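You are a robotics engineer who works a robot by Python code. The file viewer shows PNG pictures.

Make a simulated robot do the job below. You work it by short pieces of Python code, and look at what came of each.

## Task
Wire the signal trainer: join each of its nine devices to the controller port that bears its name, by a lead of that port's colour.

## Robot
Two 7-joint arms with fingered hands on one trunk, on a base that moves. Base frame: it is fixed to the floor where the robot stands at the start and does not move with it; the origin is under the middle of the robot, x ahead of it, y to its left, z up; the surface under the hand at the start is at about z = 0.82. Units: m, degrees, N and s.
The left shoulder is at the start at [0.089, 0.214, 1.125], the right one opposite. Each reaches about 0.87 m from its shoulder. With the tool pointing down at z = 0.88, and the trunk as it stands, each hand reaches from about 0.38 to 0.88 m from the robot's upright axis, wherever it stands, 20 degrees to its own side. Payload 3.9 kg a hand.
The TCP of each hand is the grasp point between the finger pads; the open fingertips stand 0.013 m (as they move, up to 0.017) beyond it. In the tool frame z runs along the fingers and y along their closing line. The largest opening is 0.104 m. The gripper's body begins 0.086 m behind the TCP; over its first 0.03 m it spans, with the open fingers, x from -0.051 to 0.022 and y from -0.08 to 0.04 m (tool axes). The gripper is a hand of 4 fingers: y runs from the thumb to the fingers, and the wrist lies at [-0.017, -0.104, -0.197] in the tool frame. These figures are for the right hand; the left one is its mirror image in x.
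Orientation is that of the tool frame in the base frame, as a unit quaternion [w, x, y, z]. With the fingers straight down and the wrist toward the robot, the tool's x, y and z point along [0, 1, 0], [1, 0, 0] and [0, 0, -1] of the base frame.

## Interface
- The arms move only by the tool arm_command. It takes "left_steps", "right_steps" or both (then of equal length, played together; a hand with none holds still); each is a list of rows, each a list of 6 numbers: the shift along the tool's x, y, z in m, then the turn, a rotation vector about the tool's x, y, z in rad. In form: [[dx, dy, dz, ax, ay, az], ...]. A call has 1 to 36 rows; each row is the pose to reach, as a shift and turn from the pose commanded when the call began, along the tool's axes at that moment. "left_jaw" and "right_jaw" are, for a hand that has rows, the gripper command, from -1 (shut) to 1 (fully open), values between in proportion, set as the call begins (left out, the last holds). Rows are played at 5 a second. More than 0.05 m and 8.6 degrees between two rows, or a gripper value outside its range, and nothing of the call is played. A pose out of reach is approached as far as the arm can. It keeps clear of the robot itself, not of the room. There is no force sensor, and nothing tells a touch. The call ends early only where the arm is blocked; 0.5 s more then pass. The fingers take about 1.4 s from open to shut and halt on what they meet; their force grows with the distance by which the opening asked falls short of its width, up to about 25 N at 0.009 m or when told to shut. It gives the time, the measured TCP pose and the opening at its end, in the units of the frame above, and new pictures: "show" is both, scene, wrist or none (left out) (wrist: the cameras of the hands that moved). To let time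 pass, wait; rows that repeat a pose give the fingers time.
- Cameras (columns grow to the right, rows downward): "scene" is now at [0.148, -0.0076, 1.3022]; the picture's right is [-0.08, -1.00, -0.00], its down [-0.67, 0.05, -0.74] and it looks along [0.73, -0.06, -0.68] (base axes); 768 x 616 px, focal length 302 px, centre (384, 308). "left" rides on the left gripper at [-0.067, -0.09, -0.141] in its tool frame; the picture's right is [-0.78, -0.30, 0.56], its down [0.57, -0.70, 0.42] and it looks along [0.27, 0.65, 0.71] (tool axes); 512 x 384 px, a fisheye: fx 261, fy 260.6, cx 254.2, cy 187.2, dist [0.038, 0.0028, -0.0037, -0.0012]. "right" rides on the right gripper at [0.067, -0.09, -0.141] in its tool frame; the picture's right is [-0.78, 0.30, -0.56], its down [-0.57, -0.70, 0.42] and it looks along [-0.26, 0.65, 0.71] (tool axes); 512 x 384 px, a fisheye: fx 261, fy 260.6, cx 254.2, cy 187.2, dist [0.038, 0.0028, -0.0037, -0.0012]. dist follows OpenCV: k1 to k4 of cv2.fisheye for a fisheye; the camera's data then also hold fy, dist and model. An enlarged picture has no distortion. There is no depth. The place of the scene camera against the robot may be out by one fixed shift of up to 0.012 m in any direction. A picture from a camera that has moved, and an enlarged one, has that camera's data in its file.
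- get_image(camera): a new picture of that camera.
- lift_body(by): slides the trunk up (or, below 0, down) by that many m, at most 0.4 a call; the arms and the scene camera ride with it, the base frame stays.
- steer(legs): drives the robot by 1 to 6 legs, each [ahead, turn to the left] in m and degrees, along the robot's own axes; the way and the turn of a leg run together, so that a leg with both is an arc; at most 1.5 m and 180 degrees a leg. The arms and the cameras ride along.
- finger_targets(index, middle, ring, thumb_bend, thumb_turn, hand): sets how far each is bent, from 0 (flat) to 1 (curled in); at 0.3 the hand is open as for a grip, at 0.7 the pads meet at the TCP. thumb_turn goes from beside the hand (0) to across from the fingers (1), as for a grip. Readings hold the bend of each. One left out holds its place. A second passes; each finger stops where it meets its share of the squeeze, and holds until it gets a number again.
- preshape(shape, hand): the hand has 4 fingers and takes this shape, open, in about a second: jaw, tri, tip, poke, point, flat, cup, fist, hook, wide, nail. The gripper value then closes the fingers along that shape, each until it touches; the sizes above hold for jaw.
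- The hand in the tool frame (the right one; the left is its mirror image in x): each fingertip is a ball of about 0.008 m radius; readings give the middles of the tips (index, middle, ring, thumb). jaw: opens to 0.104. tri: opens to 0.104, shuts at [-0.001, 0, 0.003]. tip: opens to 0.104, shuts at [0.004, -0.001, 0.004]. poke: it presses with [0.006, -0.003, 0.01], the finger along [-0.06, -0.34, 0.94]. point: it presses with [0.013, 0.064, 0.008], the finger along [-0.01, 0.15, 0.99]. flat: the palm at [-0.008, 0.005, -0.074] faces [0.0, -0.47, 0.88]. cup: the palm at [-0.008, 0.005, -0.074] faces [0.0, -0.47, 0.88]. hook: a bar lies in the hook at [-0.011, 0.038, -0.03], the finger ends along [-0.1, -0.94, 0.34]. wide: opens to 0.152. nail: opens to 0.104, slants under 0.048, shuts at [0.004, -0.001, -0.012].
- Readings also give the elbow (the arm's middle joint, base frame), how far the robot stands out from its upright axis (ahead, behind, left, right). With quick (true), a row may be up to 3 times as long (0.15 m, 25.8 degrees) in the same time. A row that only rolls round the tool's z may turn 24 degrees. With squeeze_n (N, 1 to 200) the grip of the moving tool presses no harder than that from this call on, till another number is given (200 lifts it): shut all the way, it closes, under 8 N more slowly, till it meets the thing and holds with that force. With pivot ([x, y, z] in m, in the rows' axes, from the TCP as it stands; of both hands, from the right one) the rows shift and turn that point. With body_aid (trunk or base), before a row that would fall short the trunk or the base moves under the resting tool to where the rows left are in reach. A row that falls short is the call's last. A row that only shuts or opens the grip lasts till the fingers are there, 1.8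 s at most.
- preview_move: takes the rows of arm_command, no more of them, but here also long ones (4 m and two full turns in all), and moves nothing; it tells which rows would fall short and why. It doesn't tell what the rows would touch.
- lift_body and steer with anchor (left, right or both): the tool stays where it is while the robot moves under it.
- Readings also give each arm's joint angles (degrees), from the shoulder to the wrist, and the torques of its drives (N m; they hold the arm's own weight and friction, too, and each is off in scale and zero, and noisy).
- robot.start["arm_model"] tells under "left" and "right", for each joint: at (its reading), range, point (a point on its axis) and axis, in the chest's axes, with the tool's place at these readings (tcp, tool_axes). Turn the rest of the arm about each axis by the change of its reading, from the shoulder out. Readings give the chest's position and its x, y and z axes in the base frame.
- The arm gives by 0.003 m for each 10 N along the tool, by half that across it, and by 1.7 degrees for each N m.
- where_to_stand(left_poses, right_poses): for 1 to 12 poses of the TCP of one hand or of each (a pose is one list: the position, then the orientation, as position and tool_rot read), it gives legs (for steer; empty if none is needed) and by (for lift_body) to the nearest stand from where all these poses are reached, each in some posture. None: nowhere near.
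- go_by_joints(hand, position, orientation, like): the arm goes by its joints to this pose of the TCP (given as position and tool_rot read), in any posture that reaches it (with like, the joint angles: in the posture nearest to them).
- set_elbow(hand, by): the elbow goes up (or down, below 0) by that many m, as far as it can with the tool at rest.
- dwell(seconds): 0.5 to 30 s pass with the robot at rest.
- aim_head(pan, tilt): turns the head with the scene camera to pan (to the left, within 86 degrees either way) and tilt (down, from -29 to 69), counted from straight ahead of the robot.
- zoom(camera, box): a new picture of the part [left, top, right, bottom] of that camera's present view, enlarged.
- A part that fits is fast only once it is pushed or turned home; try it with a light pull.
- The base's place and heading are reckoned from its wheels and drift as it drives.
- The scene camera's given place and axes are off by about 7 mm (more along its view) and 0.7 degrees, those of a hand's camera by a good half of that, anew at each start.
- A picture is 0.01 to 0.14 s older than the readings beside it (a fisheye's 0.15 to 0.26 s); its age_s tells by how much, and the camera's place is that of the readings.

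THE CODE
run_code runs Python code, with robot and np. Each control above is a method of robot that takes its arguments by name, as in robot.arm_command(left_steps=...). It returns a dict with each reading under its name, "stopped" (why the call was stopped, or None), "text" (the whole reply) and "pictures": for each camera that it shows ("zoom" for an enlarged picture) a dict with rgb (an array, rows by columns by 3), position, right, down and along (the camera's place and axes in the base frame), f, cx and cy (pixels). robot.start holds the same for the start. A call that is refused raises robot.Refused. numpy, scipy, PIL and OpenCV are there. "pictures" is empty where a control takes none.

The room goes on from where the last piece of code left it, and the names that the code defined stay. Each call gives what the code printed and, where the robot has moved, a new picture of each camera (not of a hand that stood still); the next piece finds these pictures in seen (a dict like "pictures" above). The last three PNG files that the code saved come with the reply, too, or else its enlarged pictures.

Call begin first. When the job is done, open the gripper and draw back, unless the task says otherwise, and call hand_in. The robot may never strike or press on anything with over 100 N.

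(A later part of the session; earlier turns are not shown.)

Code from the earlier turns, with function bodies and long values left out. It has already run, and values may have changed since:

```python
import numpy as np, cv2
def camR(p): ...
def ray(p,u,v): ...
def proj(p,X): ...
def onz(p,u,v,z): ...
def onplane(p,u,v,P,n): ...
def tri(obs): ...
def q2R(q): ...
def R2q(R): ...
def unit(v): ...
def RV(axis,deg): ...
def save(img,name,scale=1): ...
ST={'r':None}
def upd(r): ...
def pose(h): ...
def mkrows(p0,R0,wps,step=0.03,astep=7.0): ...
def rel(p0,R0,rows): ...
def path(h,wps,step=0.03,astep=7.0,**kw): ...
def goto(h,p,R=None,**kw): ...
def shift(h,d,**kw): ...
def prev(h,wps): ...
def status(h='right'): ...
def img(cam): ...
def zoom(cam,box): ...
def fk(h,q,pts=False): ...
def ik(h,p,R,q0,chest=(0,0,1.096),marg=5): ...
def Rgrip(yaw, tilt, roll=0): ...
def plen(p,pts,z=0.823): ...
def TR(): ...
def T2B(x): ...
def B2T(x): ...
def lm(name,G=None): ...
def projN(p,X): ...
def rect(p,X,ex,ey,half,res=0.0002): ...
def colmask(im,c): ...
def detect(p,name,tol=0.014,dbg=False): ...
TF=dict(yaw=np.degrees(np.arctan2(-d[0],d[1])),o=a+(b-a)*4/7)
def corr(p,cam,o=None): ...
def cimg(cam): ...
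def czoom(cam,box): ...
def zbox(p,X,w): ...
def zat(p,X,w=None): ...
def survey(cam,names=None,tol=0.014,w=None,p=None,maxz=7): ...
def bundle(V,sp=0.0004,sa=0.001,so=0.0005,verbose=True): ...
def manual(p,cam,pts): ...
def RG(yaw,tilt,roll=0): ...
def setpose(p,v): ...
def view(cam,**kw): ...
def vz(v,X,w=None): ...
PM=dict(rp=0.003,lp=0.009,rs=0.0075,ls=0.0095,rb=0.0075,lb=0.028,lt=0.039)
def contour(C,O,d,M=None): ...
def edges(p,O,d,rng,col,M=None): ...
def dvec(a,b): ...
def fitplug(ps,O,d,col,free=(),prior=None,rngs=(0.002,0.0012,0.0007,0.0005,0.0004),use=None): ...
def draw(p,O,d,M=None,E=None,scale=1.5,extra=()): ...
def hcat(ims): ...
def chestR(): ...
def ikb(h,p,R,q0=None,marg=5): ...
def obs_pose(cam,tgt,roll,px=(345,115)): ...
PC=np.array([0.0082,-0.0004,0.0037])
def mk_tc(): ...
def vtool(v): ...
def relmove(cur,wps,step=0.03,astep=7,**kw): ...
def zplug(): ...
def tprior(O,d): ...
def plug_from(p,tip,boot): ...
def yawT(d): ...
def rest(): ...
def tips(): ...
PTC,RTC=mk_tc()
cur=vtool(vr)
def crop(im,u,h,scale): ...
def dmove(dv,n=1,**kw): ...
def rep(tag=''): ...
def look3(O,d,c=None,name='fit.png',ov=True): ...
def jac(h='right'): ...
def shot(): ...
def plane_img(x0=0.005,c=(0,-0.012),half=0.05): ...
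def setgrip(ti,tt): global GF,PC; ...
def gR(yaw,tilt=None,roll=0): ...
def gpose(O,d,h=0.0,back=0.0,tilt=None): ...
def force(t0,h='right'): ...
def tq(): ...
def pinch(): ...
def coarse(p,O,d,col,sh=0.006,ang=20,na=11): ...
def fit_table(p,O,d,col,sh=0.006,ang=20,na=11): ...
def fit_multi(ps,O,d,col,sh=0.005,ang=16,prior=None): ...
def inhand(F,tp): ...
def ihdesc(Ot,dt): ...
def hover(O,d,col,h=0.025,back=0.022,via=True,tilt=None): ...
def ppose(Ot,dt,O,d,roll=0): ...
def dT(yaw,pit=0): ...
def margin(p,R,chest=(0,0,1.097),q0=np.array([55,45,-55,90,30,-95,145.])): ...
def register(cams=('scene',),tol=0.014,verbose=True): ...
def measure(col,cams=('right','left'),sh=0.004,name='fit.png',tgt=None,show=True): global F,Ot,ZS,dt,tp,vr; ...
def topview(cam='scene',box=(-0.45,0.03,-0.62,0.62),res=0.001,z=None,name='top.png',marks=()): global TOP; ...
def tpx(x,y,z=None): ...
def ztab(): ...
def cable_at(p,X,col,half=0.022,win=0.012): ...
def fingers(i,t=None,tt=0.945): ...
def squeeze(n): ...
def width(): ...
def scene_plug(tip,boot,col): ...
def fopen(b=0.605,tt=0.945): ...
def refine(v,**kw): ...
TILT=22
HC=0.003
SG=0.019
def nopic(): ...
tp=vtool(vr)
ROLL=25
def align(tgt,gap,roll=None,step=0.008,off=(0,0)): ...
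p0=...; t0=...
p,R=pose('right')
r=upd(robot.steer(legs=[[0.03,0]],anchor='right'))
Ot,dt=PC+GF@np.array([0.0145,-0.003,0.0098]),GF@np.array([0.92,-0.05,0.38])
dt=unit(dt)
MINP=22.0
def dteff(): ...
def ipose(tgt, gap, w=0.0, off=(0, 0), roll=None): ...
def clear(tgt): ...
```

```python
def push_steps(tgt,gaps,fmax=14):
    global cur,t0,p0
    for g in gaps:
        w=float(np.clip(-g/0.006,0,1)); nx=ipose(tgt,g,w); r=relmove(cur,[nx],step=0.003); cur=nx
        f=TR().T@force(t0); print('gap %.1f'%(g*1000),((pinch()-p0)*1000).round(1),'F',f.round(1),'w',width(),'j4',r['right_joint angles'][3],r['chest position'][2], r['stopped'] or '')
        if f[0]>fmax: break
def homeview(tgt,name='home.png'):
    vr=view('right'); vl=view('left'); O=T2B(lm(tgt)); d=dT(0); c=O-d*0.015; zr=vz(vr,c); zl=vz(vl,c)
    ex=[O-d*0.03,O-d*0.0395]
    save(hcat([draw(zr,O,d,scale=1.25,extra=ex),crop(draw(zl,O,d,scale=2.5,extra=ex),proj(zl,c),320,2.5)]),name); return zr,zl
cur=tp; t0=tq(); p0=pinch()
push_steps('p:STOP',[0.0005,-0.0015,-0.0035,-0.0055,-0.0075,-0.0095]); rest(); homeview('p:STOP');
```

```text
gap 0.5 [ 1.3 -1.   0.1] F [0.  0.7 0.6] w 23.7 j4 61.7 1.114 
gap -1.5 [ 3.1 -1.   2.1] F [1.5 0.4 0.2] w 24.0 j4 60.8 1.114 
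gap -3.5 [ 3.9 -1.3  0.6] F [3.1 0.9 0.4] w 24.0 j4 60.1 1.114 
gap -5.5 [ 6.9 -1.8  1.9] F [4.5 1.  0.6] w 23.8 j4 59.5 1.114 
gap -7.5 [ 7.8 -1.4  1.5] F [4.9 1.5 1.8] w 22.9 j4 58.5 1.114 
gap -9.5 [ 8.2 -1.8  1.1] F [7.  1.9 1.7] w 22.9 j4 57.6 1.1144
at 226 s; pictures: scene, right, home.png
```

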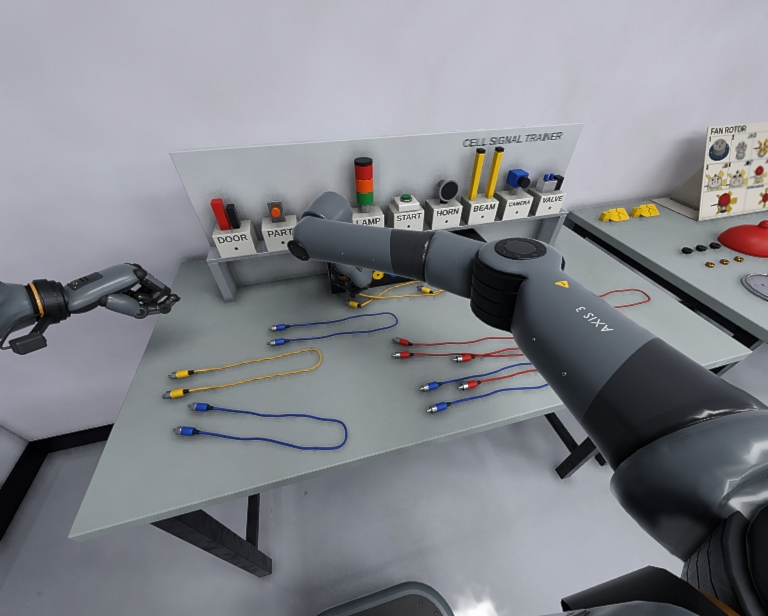

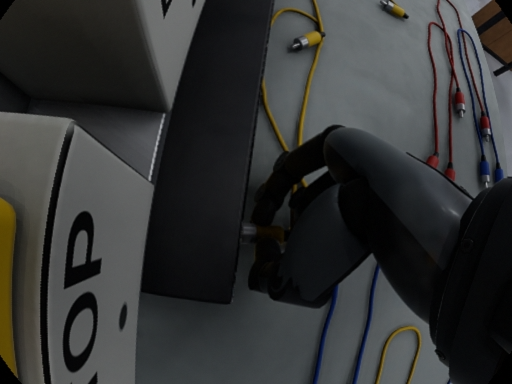

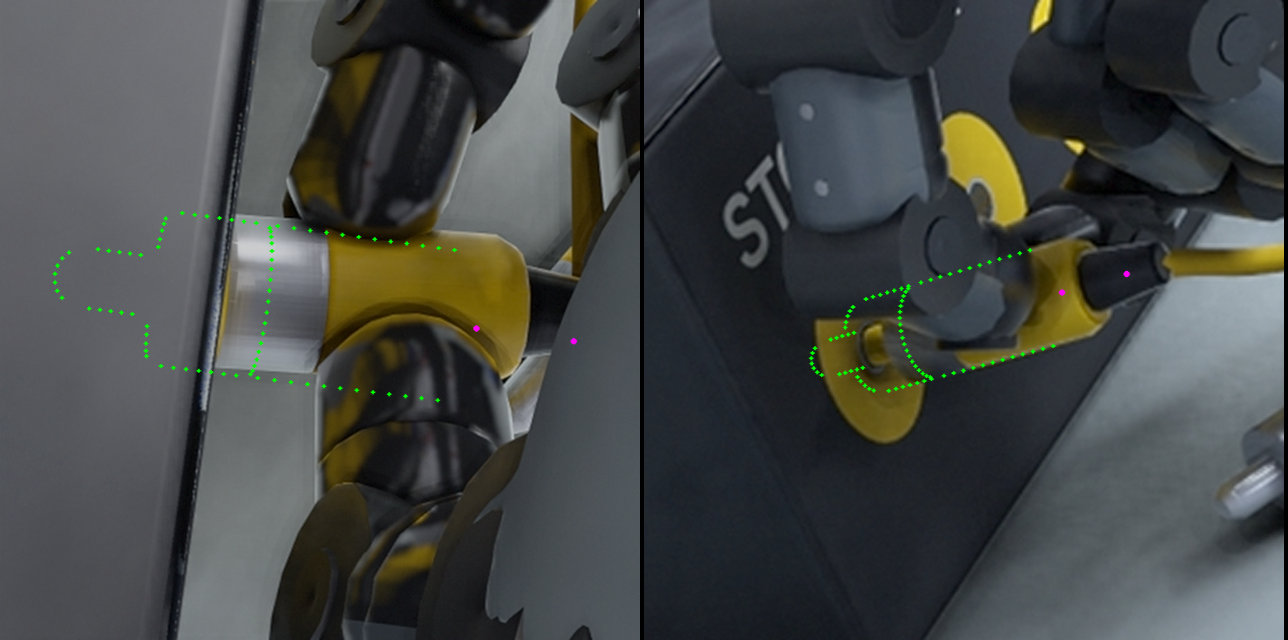

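```python
def step(du,dv=0,dz=0):
    r=dmove(TR()@np.array([du,dv,dz])/1000); f=TR().T@force(t0); print((du,dv,dz),((pinch()-p0)*1000).round(1),'F',f.round(1),'w',width(),'q',r['right_tool_rot'], r['stopped'] or ''); return f
step(0,1.2); step(0,1.2); step(2); rest(); homeview('p:STOP','a.png')
step(2); step(2); rest(); homeview('p:STOP','b.png');
```

```text
(0, 1.2, 0) [ 8.5 -0.6  2.4] F [7.4 2.6 2.2] w 23.5 q [-0.203, 0.909, -0.317, 0.18] 
(0, 1.2, 0) [8.7 0.  2.3] F [7.3 3.4 2.6] w 23.5 q [-0.202, 0.908, -0.319, 0.18] 
(2, 0, 0) [ 9.6 -0.3  0.9] F [7.3 2.2 3. ] w 23.2 q [-0.202, 0.909, -0.317, 0.182] 
(2, 0, 0) [11.4 -0.5  1.6] F [7.9 2.1 2. ] w 23.2 q [-0.202, 0.909, -0.317, 0.181] 
(2, 0, 0) [13.8 -0.1  2.2] F [7.4 2.6 2.4] w 23.2 q [-0.202, 0.909, -0.317, 0.182]
at 230 s; pictures: scene, right, a.png, b.png
```

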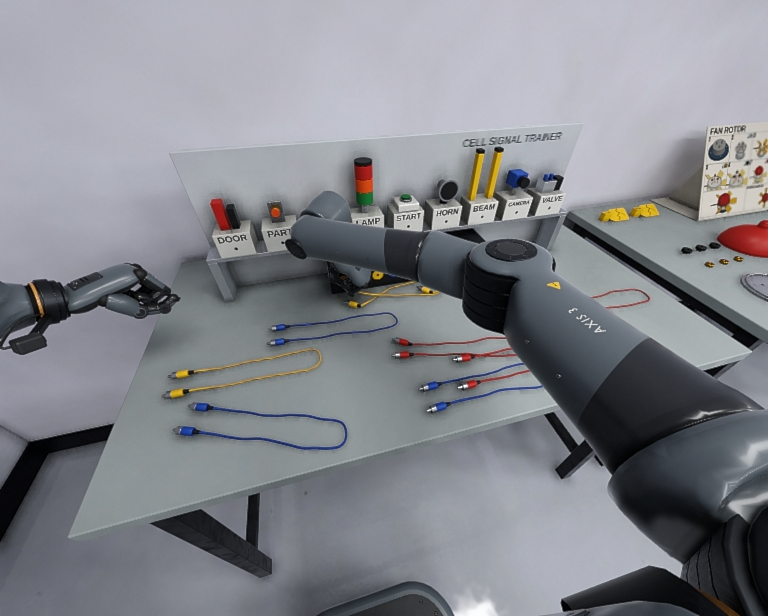

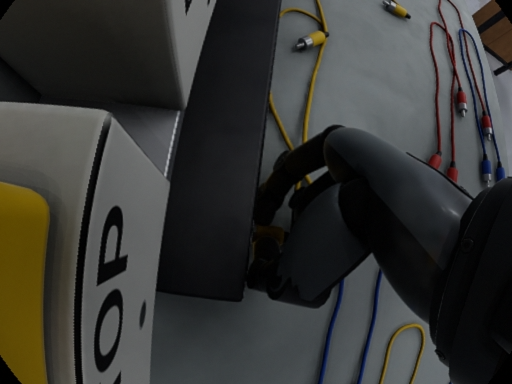

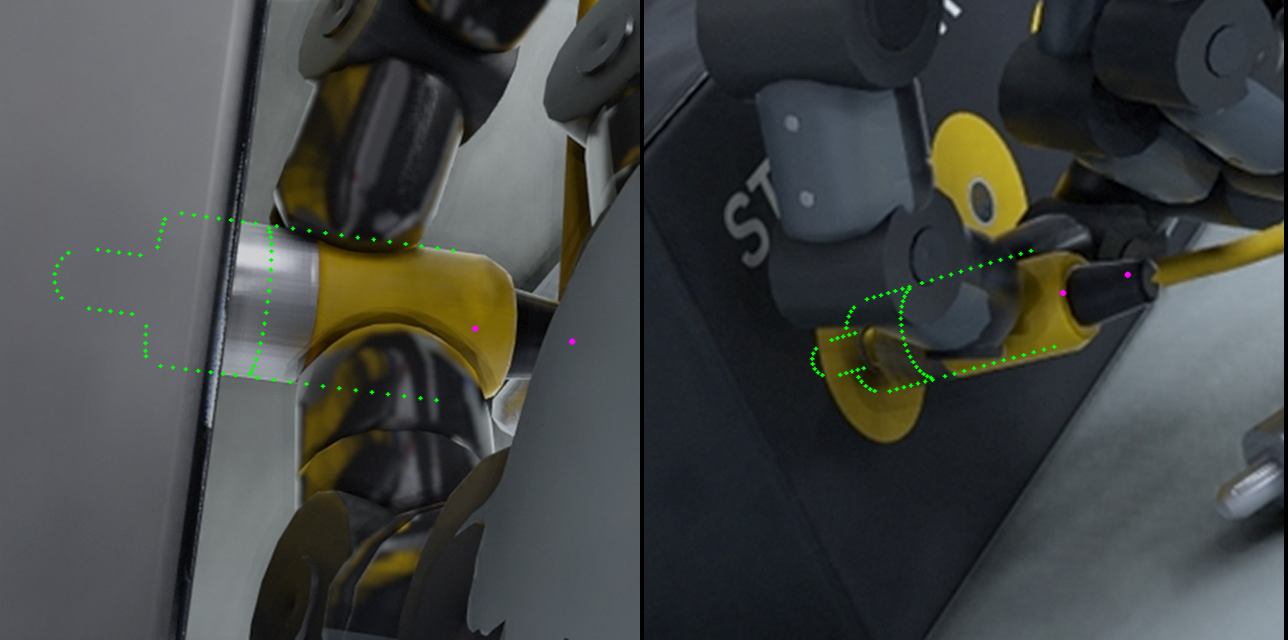

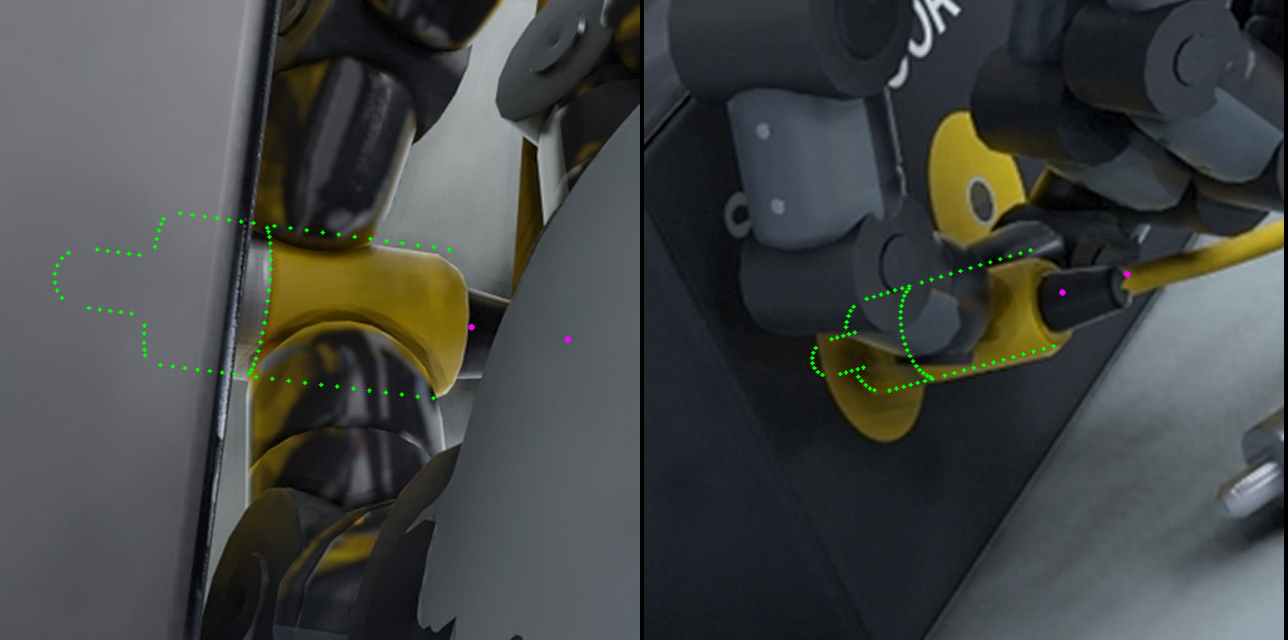

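```python
step(1.5); step(1.5); step(1.5); rest(); homeview('p:STOP','b.png');
```

```text
(1.5, 0, 0) [14.  -0.3  2.4] F [11.2  2.7  1.3] w 23.2 q [-0.202, 0.909, -0.317, 0.182] 
(1.5, 0, 0) [15.3  0.1  2. ] F [14.7  3.3  1.8] w 23.2 q [-0.203, 0.908, -0.318, 0.18] 
(1.5, 0, 0) [16.6 -1.   2.6] F [12.5  3.   1.5] w 22.6 q [-0.203, 0.908, -0.318, 0.181]
at 232 s; pictures: scene, b.png
```

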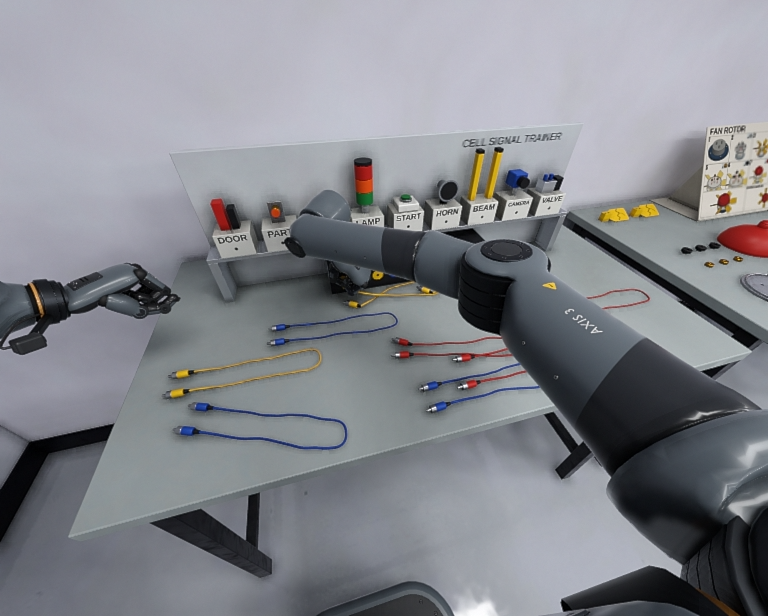

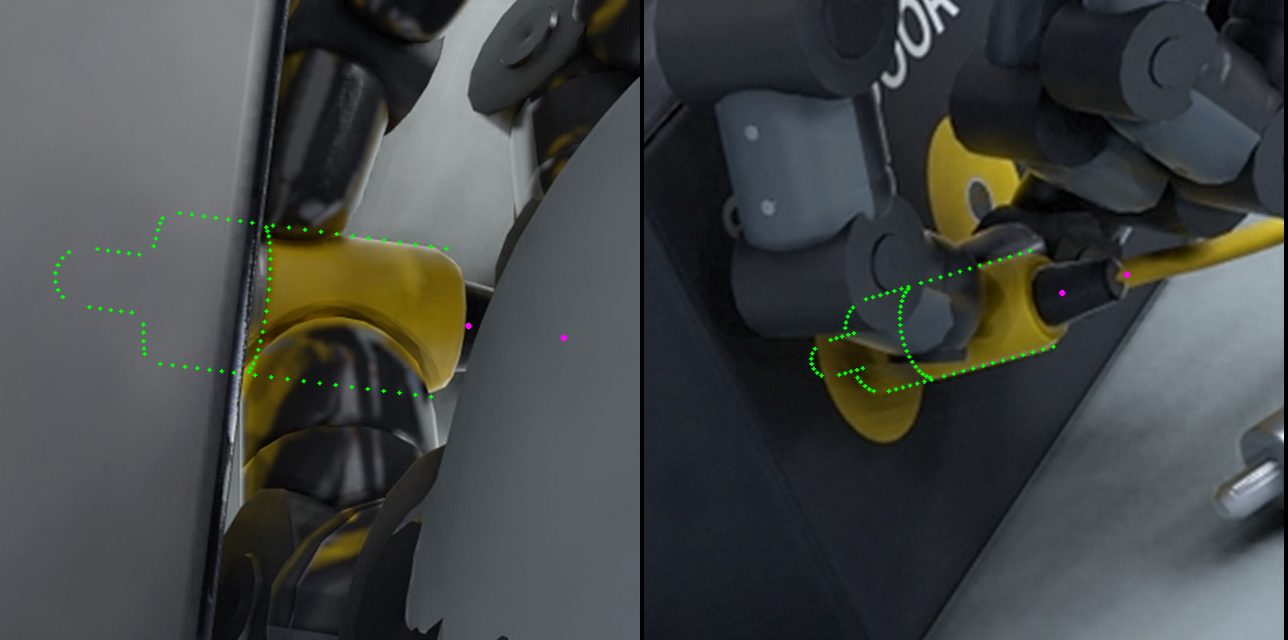

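```python
step(-5); step(-2); step(-2); step(-1.5); rest(); zr,zl=homeview('p:STOP','a.png')
f=TR().T@force(t0); step(float(np.clip(-f[0]*0.6,0,2)))
r=upd(robot.arm_command(right_steps=[[0]*6],right_jaw=-0.55)); print(r['right_width'],tips())
up=RV(dT(0),ROLL)@np.array([0,0,1.]); dmove(up*0.022-dT(0)*0.008,4); dmove(up*0.02-dT(0)*0.04,4); rest(); zr,zl=homeview('p:STOP','b.png')
F=fitplug([zr,zl],T2B(lm('p:STOP')),dT(0),'y',use=('bd','ring','sl'),rngs=(0.001,0.0006,0.0004)); print(((B2T(F['O'])-lm('p:STOP'))*1000).round(2),yawT(F['d']),F['inl'],F['n'])
```

```text
(-5, 0, 0) [16.6 -1.   2.7] F [0.9 2.7 1.5] w 22.8 q [-0.203, 0.908, -0.318, 0.182] 
(-2, 0, 0) [16.1 -1.1  2.6] F [-1.2  1.8  0.9] w 23.2 q [-0.203, 0.908, -0.317, 0.182] 
(-2, 0, 0) [14.3 -0.4  2.2] F [-5.   1.6  0.8] w 23.2 q [-0.203, 0.909, -0.316, 0.182] 
(-1.5, 0, 0) [13.9 -0.3  2.2] F [-7.2  1.3  1. ] w 22.6 q [-0.203, 0.909, -0.316, 0.182] 
(2.0, 0, 0) [13.6  0.9  2.8] F [-2.8  1.9 -0.3] w 22.6 q [-0.203, 0.909, -0.316, 0.182] 
0.0253 (array([ 0.0087,  0.0189, -0.0117]), array([ 0.0006, -0.0208, -0.0127]))
[-0.2   0.03 -0.4 ] (-1.6, 1.1) 104 110
at 239 s; pictures: scene, right, a.png, b.png
```

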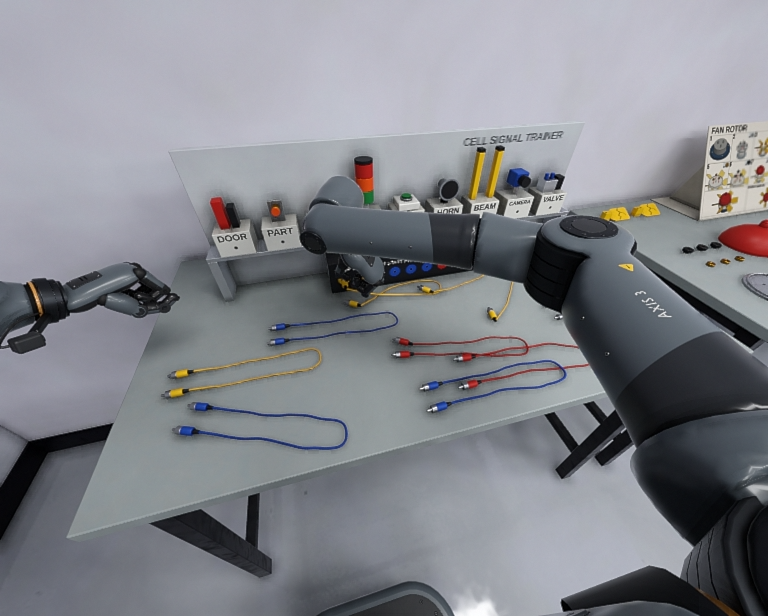

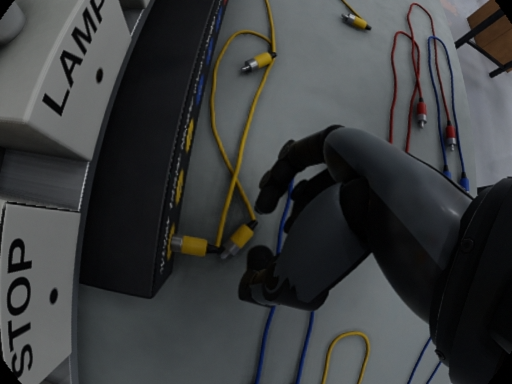

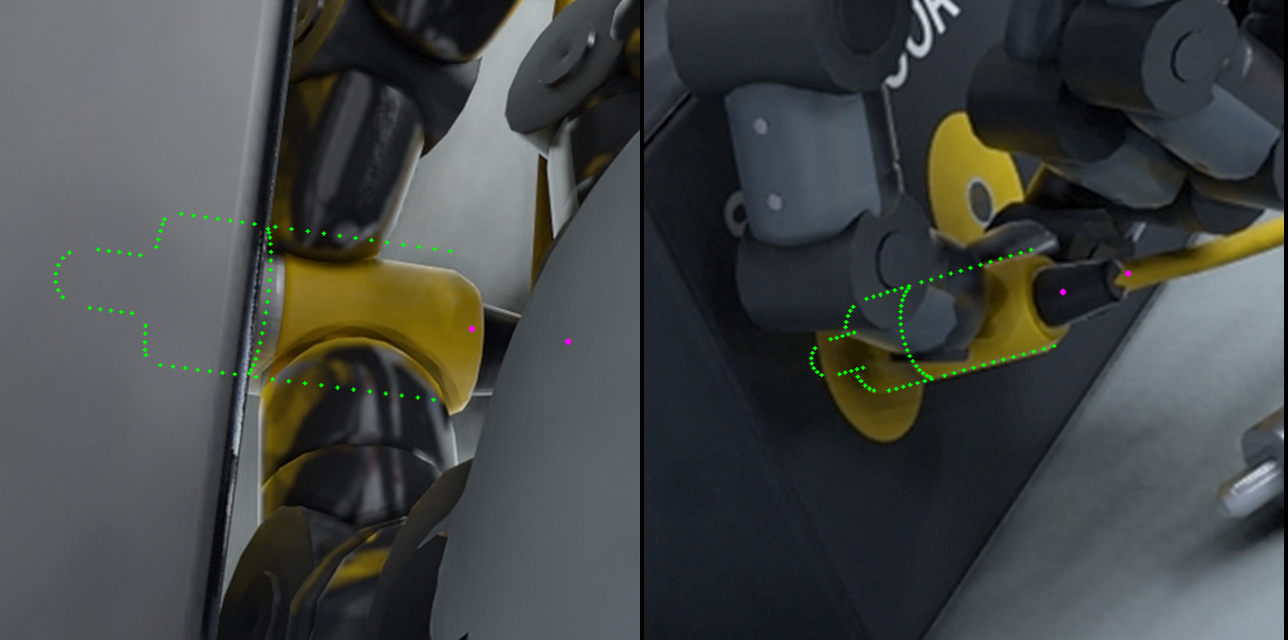

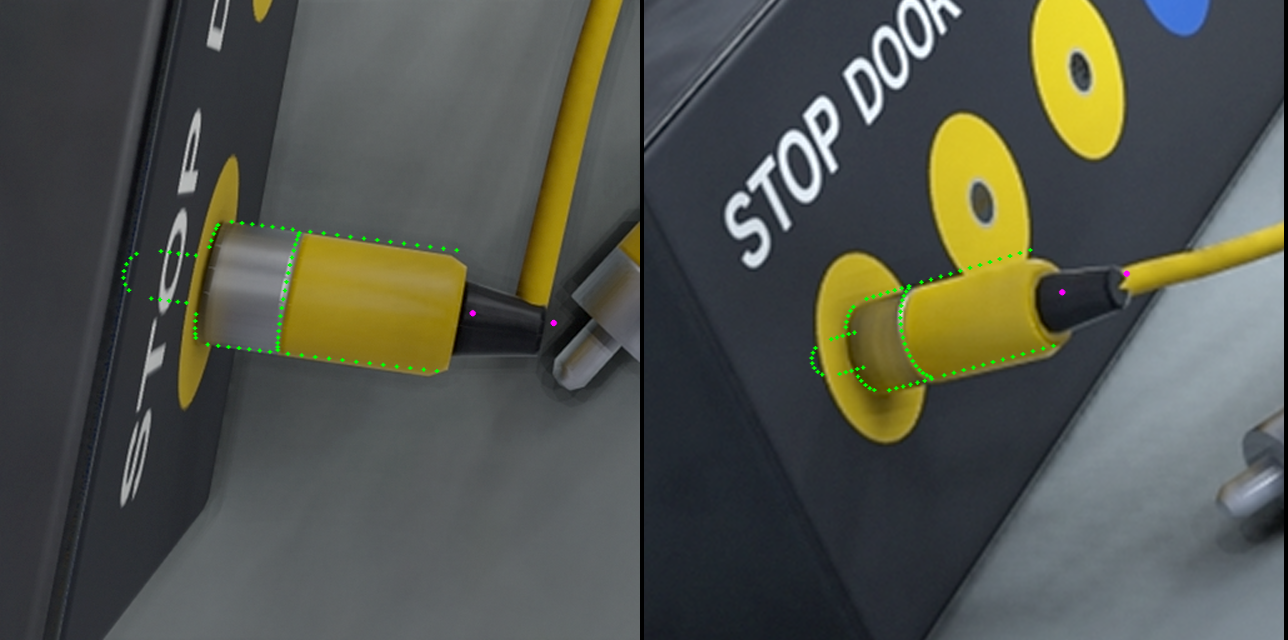

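```python
def park():
    p,R=pose('right'); t=B2T(p); wp=[]
    if t[0]>-0.12: wp.append((T2B((-0.12,t[1]-0.03,max(t[2],0.96))),RV([0,0,1],15)@R))
    elif t[2]<0.95: wp.append((T2B((t[0],t[1],0.96)),R))
    rb=B2T([*ST['r']['robot x, y, heading'][:2],0]); wp.append((T2B((rb[0]+0.47,rb[1]-0.52,1.08)),gR(TF['yaw']+70,22)))
    r=path('right',wp,step=0.04,astep=8); rest(); return r
park(); topview()
```

```text
at 243 s; pictures: scene, right, top.png
```

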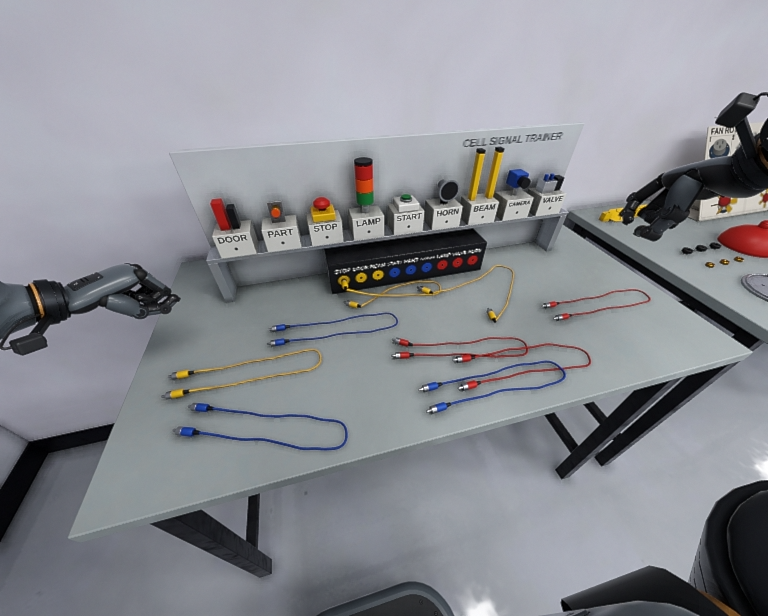

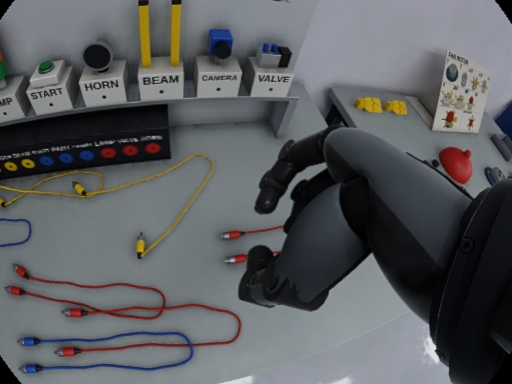

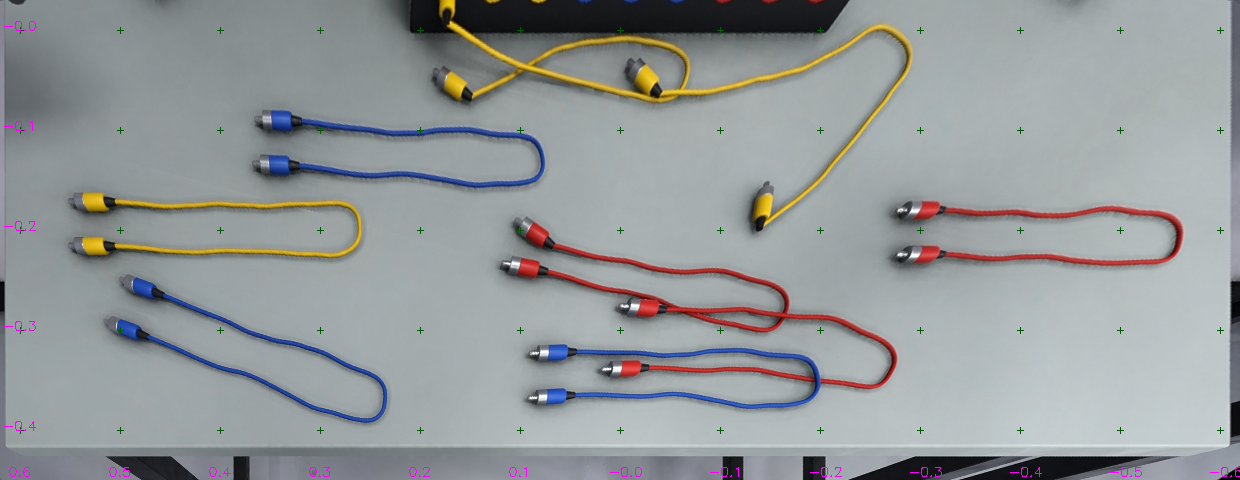

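```python
lib10=r'''
PK=np.array([0.006,-0.003,0.003])   # middle of the poking fingertip
def shape(s,jaw=None):
    if ST['r']['right_shape']!=s: upd(robot.preshape(shape=s,hand='right'))
    if jaw is not None: upd(robot.arm_command(right_steps=[[0]*6],right_jaw=jaw))
def kpose(X,yaw,h,tilt=10):
    R=Rgrip(TF['yaw']+yaw,tilt); X=np.array(X,float); X[2]=ztab()+0.0115+h; return X-R@PK,R
def hi_to(p,R,zs=0.93):
    p0,R0=pose('right'); a=p0.copy(); a[2]=max(a[2],zs); b=np.array(p); b[2]=max(b[2],zs); wp=[(a,R0),(b,R)]
    r=path('right',wp,step=0.04,astep=8)
    if r.get('bad'): raise RuntimeError('path')
def sweep(pts,yaw=80,h=0.002,tilt=10,step=0.006):
    hi_to(*kpose(pts[0],yaw,0.05,tilt)); shape('poke')
    r=path('right',[kpose(pts[0],yaw,0.02,tilt)],step=0.025); t0=tq()
    r=path('right',[kpose(pts[0],yaw,h,tilt)],step=0.007); f=force(t0); p,R=pose('right'); print('down',B2T(p+R@PK),f.round(1))
    if f[2]<-7: print('landed on something'); dmove([0,0,0.05],3); return False
    r=path('right',[kpose(x,yaw,h,tilt) for x in pts[1:]],step=step); print('end',force(t0).round(1))
    dmove(unit(np.array(pts[-2])-pts[-1])*0.002+[0,0,0.003]); dmove([0,0,0.06],3); return True
def turn_plug(O,d,deg,yaw=80):
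    sg=np.sign(deg); B=O-d*0.0395; pts=[]
    for a in [-sg*5]+list(np.linspace(0,deg,4)):
        dd=RV([0,0,1],a)@d; n=RV([0,0,1],90*sg)@dd; pts.append(B+dd*0.034-n*0.0145)
    return sweep(pts,yaw,h=0.002)
'''
open('lib10.py','w').write(lib10); exec(lib10)
O,d,z,vs=scene_plug((768,182),(760,229),'y')
hi_to(*kpose(O,80,0.05)); r=upd(robot.preshape(shape='poke',hand='right')); print(r['right_fingertips'],r['right_bend'])
PK=np.array(r['right_fingertips'][0])
turn_plug(O,d,60)
rest(); vs=view('scene'); save(vz(vs,O,200)['rgb'],'s.png')
```

```text
scene plug [-0.1637 -0.1432  0.826 ] (-8.4, 0.5) 77 81 91
[[0.0053, -0.0045, 0.0013], [-0.0112, -0.0032, -0.0429], [-0.0299, -0.0071, -0.0473], [0.0168, 0.0015, -0.034]] [0.73, 0.91, 0.91, 1.0, 0.85]
down [-0.1754 -0.1607  0.8313] [-0.3  0.1  0.3]
end [-1.6  1.1  0.8]
at 256 s; pictures: scene, right, s.png
```

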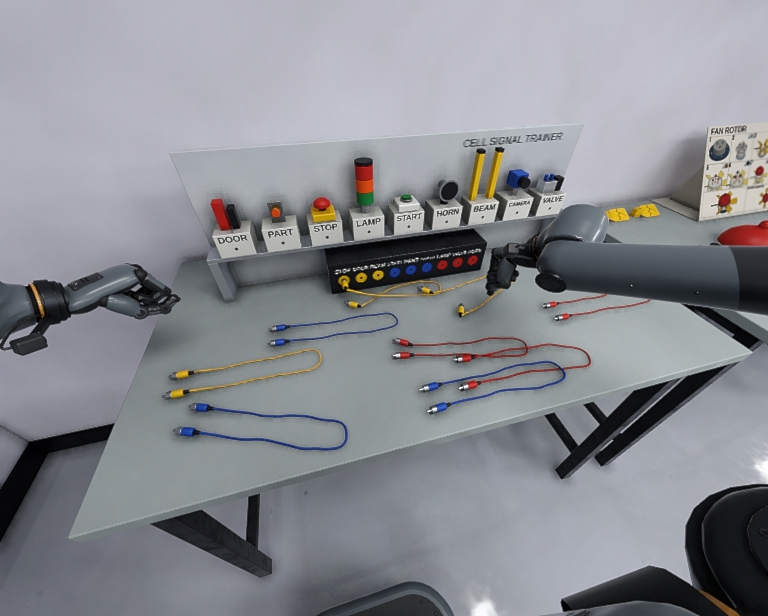

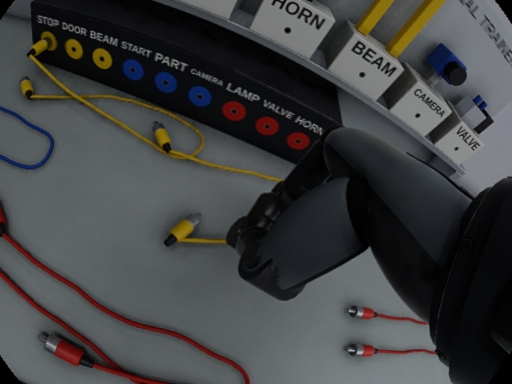

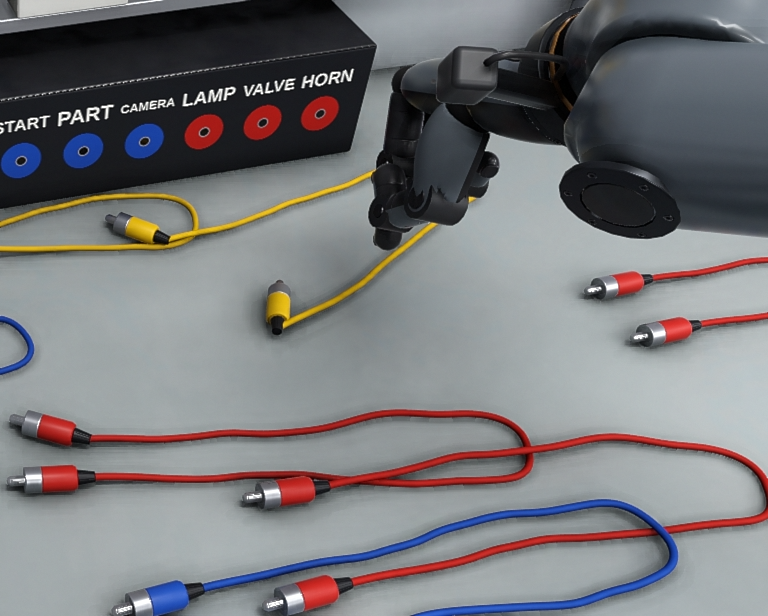

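```python
def NAIL(tilt=24,sg=0.020):
    global TILT,SG,HC
    setgrip([0.0085,0.0145,-0.0125],[0.0005,-0.0155,-0.0127]); TILT=tilt; SG=sg; HC=0.003
def TIP(tilt=12,sg=0.016):
    global TILT,SG,HC
    setgrip([0.0075,0.014,0.0040],[-0.0003,-0.015,0.0033]); TILT=tilt; SG=sg; HC=0.0045
def local_top(v,X,half=0.07,w=None,O=None,d=None):
    z=vz(v,X,w or 128); X=np.array(X); X[2]=ztab()+0.003
    im,ok,a,b=rect(z,X,-TR()[:,1],-TR()[:,0],half,0.00025); im=np.clip(255*(im/255.)**0.8,0,255).astype(np.uint8).copy()
    def px(Y): y=TR().T@(Y-X); return int((half-y[1])/0.00025),int((half-y[0])/0.00025)
    if O is not None:
        p,R=gpose(O,d)
        pts=[((0.0095,0.019,-0.012),7.7),((0.010,0.034,-0.017),8.5),((0.001,-0.021,-0.013),7.7),((0.0,-0.043,-0.018),9),((-0.031,0.028,-0.032),9),((-0.031,0.003,-0.032),9)] if PC[2]<0 else [((0.0085,0.02,0.004),8),((0.0,-0.021,0.003),8)]
        for t,r_ in pts: cv2.circle(im,px(p+R@np.array(t)),int(r_*4),(255,0,255),1)
        cv2.line(im,px(O+d*0.009),px(O-d*0.0395),(0,255,0),1)
    return im
park(); vs=view('scene'); O,d=plug_from(vs['pic'],(461,304),(460,316)); z=vz(vs,O); F=fit_table(z,O,d,'y',0.008,25,11); O,d=F['O'],F['d']; print(B2T(O),yawT(d),F['inl'],F['n'])
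NAIL(15,0.006); save(hcat([draw(z,O,d,scale=1),local_top(vs,O,O=O,d=d)]),'s.png')
for h,b in((0.1,0.0),(0,0)): print(ikb('right',*gpose(O,d,h,b),q0=np.array([55,45,-55,90,30,-95,145.]),marg=1)[:3])
```

```text
[-0.1144 -0.0874  0.826 ] (-36.6, -0.0) 12 16
(array([  82.6606,   47.2014,  -82.8575,   61.7198,   80.9672, -114.    ,  171.    ]), np.float64(0.024535886737324507), np.float64(4.021294197968005))
(array([  61.5621,   38.1277,  -59.5337,   58.5634,   54.3794, -114.    ,  171.    ]), np.float64(0.01758054671125783), np.float64(1.8391321282563269))
at 262 s; pictures: scene, right, s.png
```

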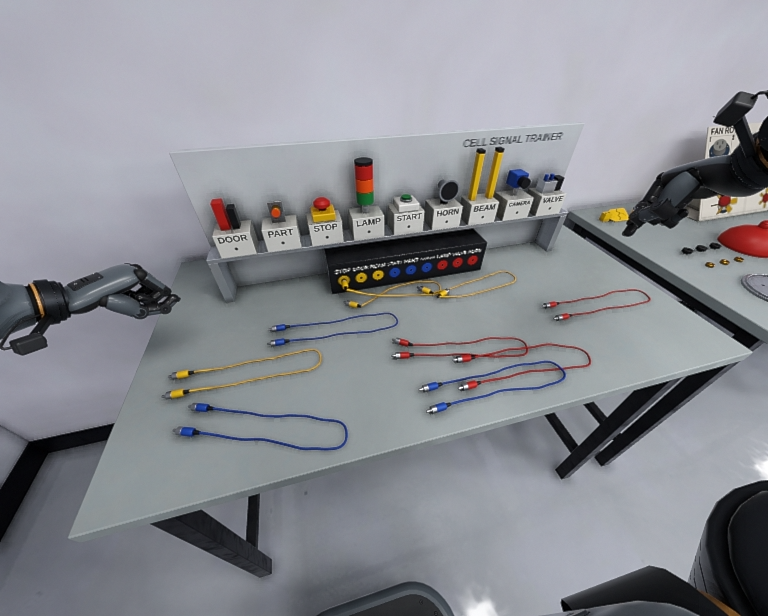

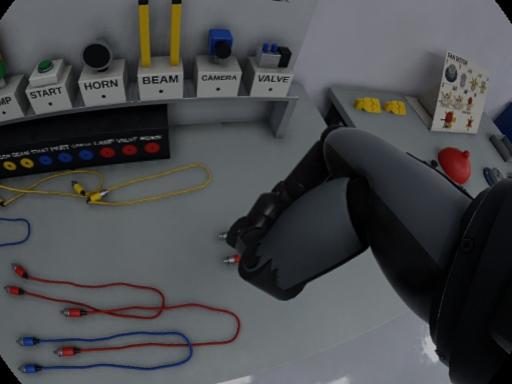

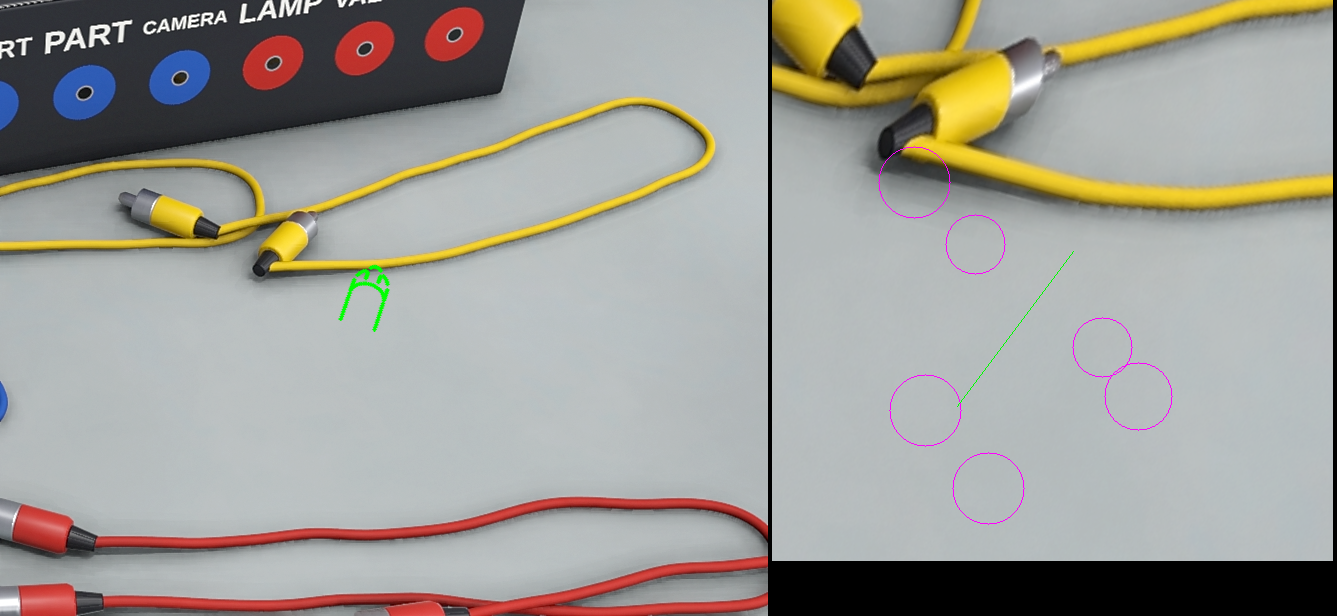

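```python
lib11=r'''
def cpose(X,t,h=0.0,tilt=5):
    R=Rgrip(np.degrees(np.arctan2(t[1],t[0])),tilt); X=np.array(X,float); X[2]=ztab()+0.0098+h
    return X-R@np.array([0.0045,-0.002,-0.0125]),R
def touch(maxd=0.010,thr=2.5,st=0.0015):
    t0=tq()
    for i in range(int(maxd/st)):
        dmove([0,0,-st]); f=force(t0)
        if f[2]<-thr: break
    return f
def grab_cable(X,col,hd,v=None,jaw=-0.62):
    v=v or view('scene'); Xc,tc,info=cable_at(vz(v,X),X,col,half=0.012); tc=tc*np.sign(tc@dT(hd)); print('cable',B2T(Xc),yawT(tc),info)
    NAIL(); hi_to(*cpose(Xc,tc,0.06)); shape('nail',jaw); r=path('right',[cpose(Xc,tc,0.025)],step=0.025); r=path('right',[cpose(Xc,tc,0.0045)],step=0.01); rest()
    f=touch(); print('touch',pinch(),f.round(1))
    r=upd(robot.arm_command(right_steps=[[0]*6],right_jaw=-1,squeeze_n=5)); print('shut',width(),tips()); return Xc,tc
'''
open('lib11.py','w').write(lib11); exec(lib11)
Xc,tc=grab_cable(onz(z,430,260,ztab()+0.002),'y',90,vs)
dmove([0,0,0.016],2); rest(); print(width())
vl=view('left'); vr=view('right'); p,R=pose('right'); c=p+R@PC; zl=vz(vl,c); save(hcat([draw(vz(vr,c,130),None,None,scale=1),crop(draw(zl,None,None,scale=2.5),proj(zl,c),256,2.5)]),'s.png')
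```

```text
cable [-0.0925 -0.1214  0.821 ] (89.2, 0.0) {'d0': np.float64(6.8), 'w': np.float64(5.0), 'l': 24}
touch [-0.0943 -0.1244  0.8292] [ 3.1 -1.1 -2.7]
shut 14.6 (array([ 0.0067,  0.0033, -0.0115]), array([ 0.0001, -0.0097, -0.0124]))
14.6
at 275 s; pictures: scene, right, s.png
```

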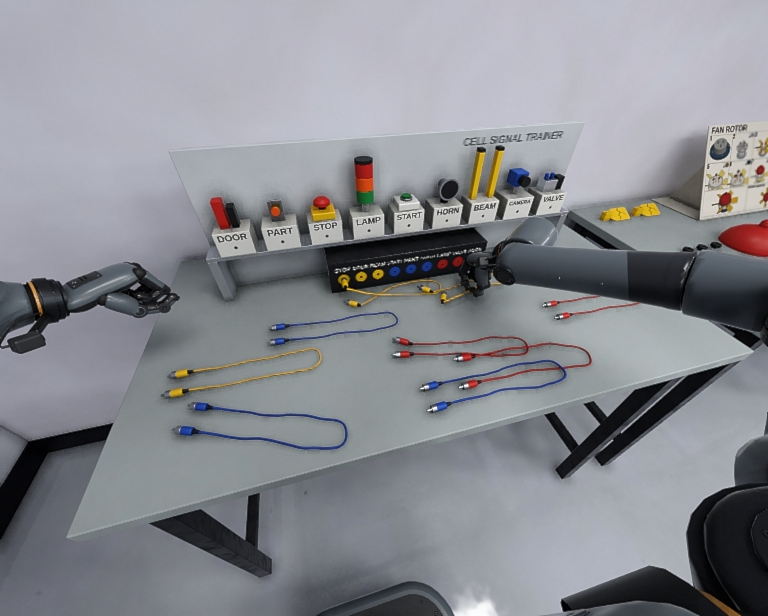

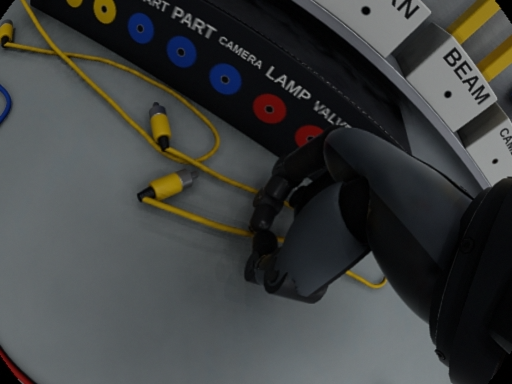

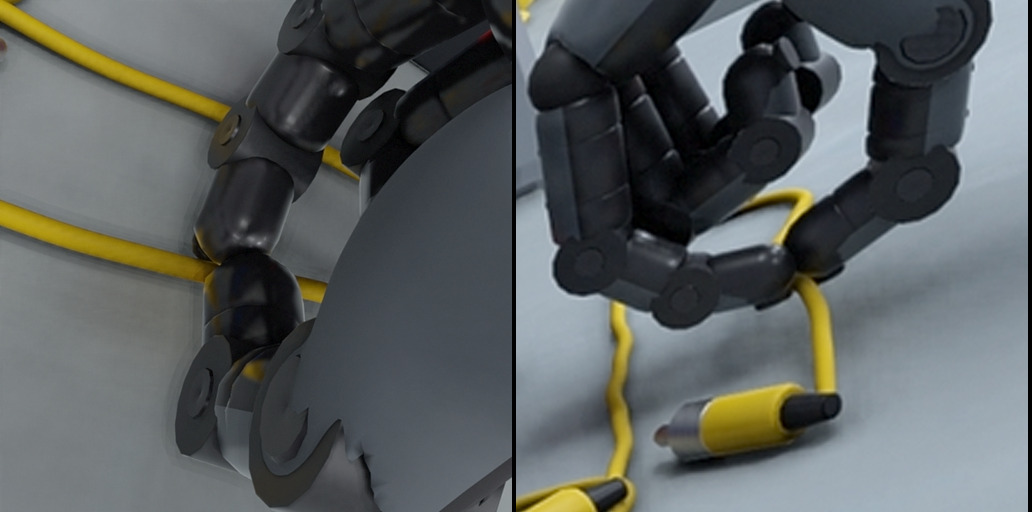

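```python
wps=[cpose(T2B((-0.10,-0.125,0)),dT(90),0.10),cpose(T2B((-0.165,-0.17,0)),dT(110),0.10),cpose(T2B((-0.165,-0.185,0)),dT(110),0.06),cpose(T2B((-0.14,-0.245,0)),dT(112),0.006)]
t=prev('right',wps); print(t[:100])
r=path('right',wps[:2],step=0.015,astep=5); upd(robot.dwell(seconds=1)); a=zat(cimg('scene'),T2B((-0.13,-0.15,0.86)),200)['rgb']
r=path('right',wps[2:],step=0.01,astep=5); upd(robot.dwell(seconds=1)); b=zat(cimg('scene'),T2B((-0.13,-0.15,0.86)),200)['rgb']; save(hcat([a,b]),'s.png')
```

```text
every row is in reach
right fingertips at the last pose, as now bent (base frame): [[0.65, -0.44, 0.
at 284 s; pictures: scene, right, s.png
```

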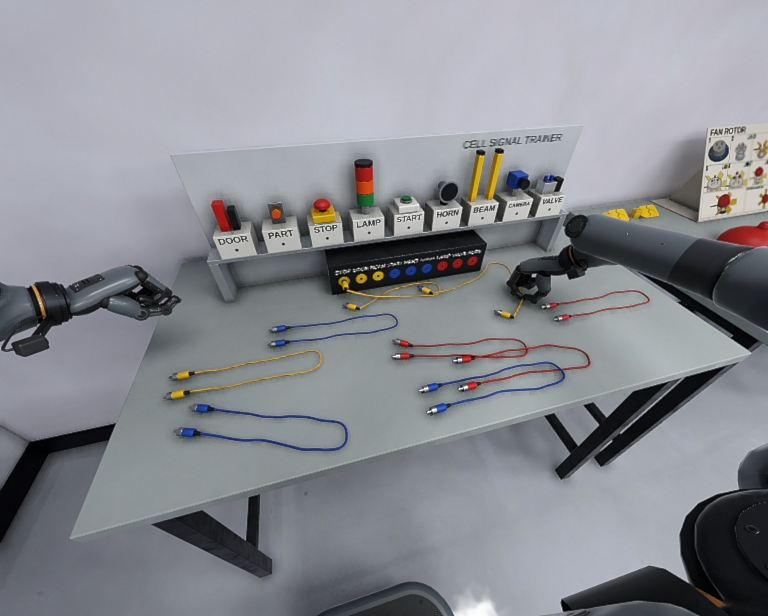

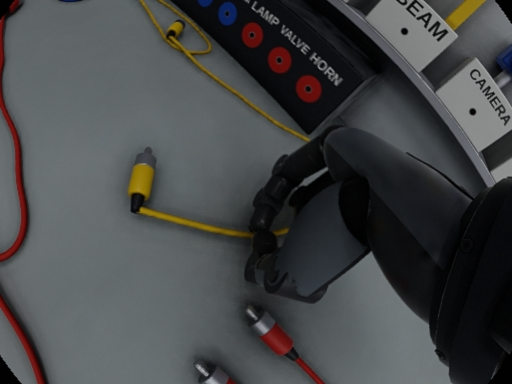

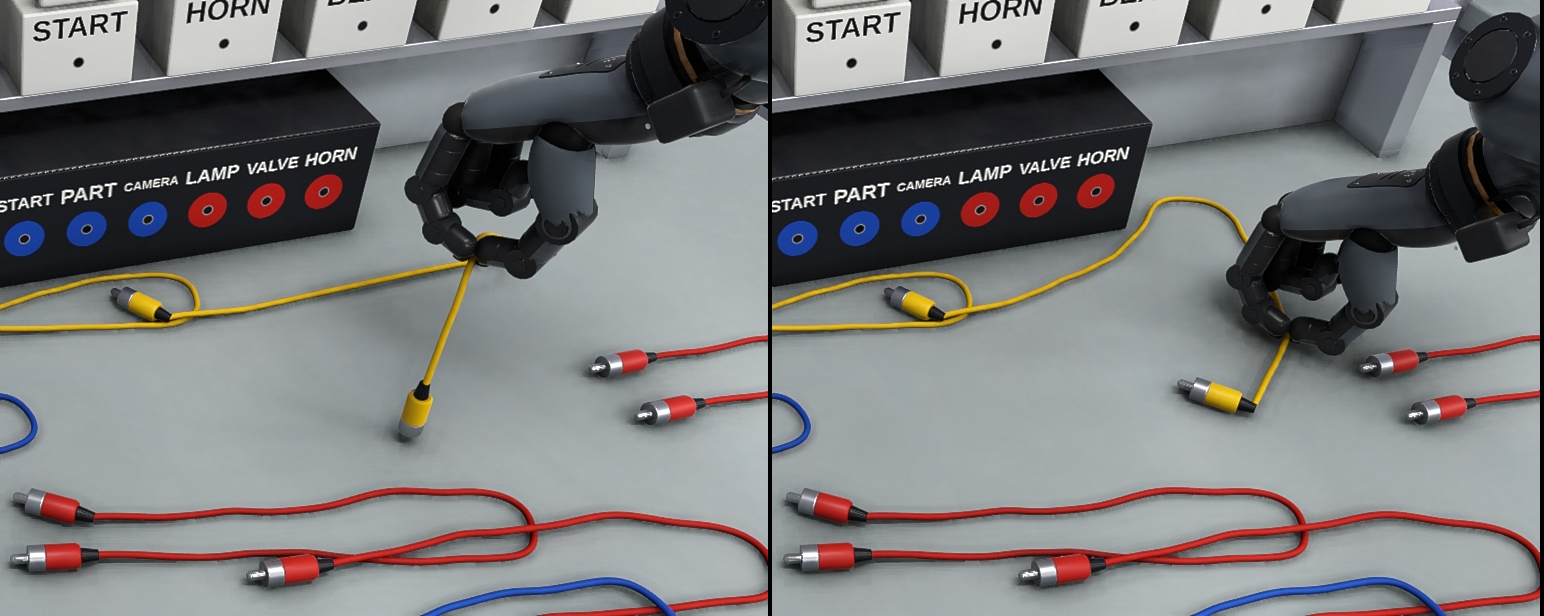

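```python
wps=[cpose(T2B((-0.15,-0.22,0)),dT(100),0.15),cpose(T2B((-0.12,-0.10,0)),dT(90),0.35,35),cpose(T2B((-0.14,-0.04,0)),dT(90),0.50,55)]
t=prev('right',wps); print(t[:200])
if t.startswith('every'):
    r=path('right',wps,step=0.02,astep=5); upd(robot.dwell(seconds=2)); status(); nopic()
```

```text
every row is in reach
right fingertips at the last pose, as now bent (base frame): [[0.705, -0.241, 1.33], [0.687, -0.284, 1.341], [0.68, -0.301, 1.33], [0.693, -0.242, 1.326]]
right p [0.7025, -0.2369, 1.3204] q [-0.274, 0.709, 0.534, 0.37] w 0.0 J [93.5, 88.7, -53.7, 77.7, 131.9, -69.3, 40.2] elbow [0.2616, -0.2911, 1.2386] chest [0.2005, 0.2144, 1.114]
at 293 s; pictures: scene, right
```

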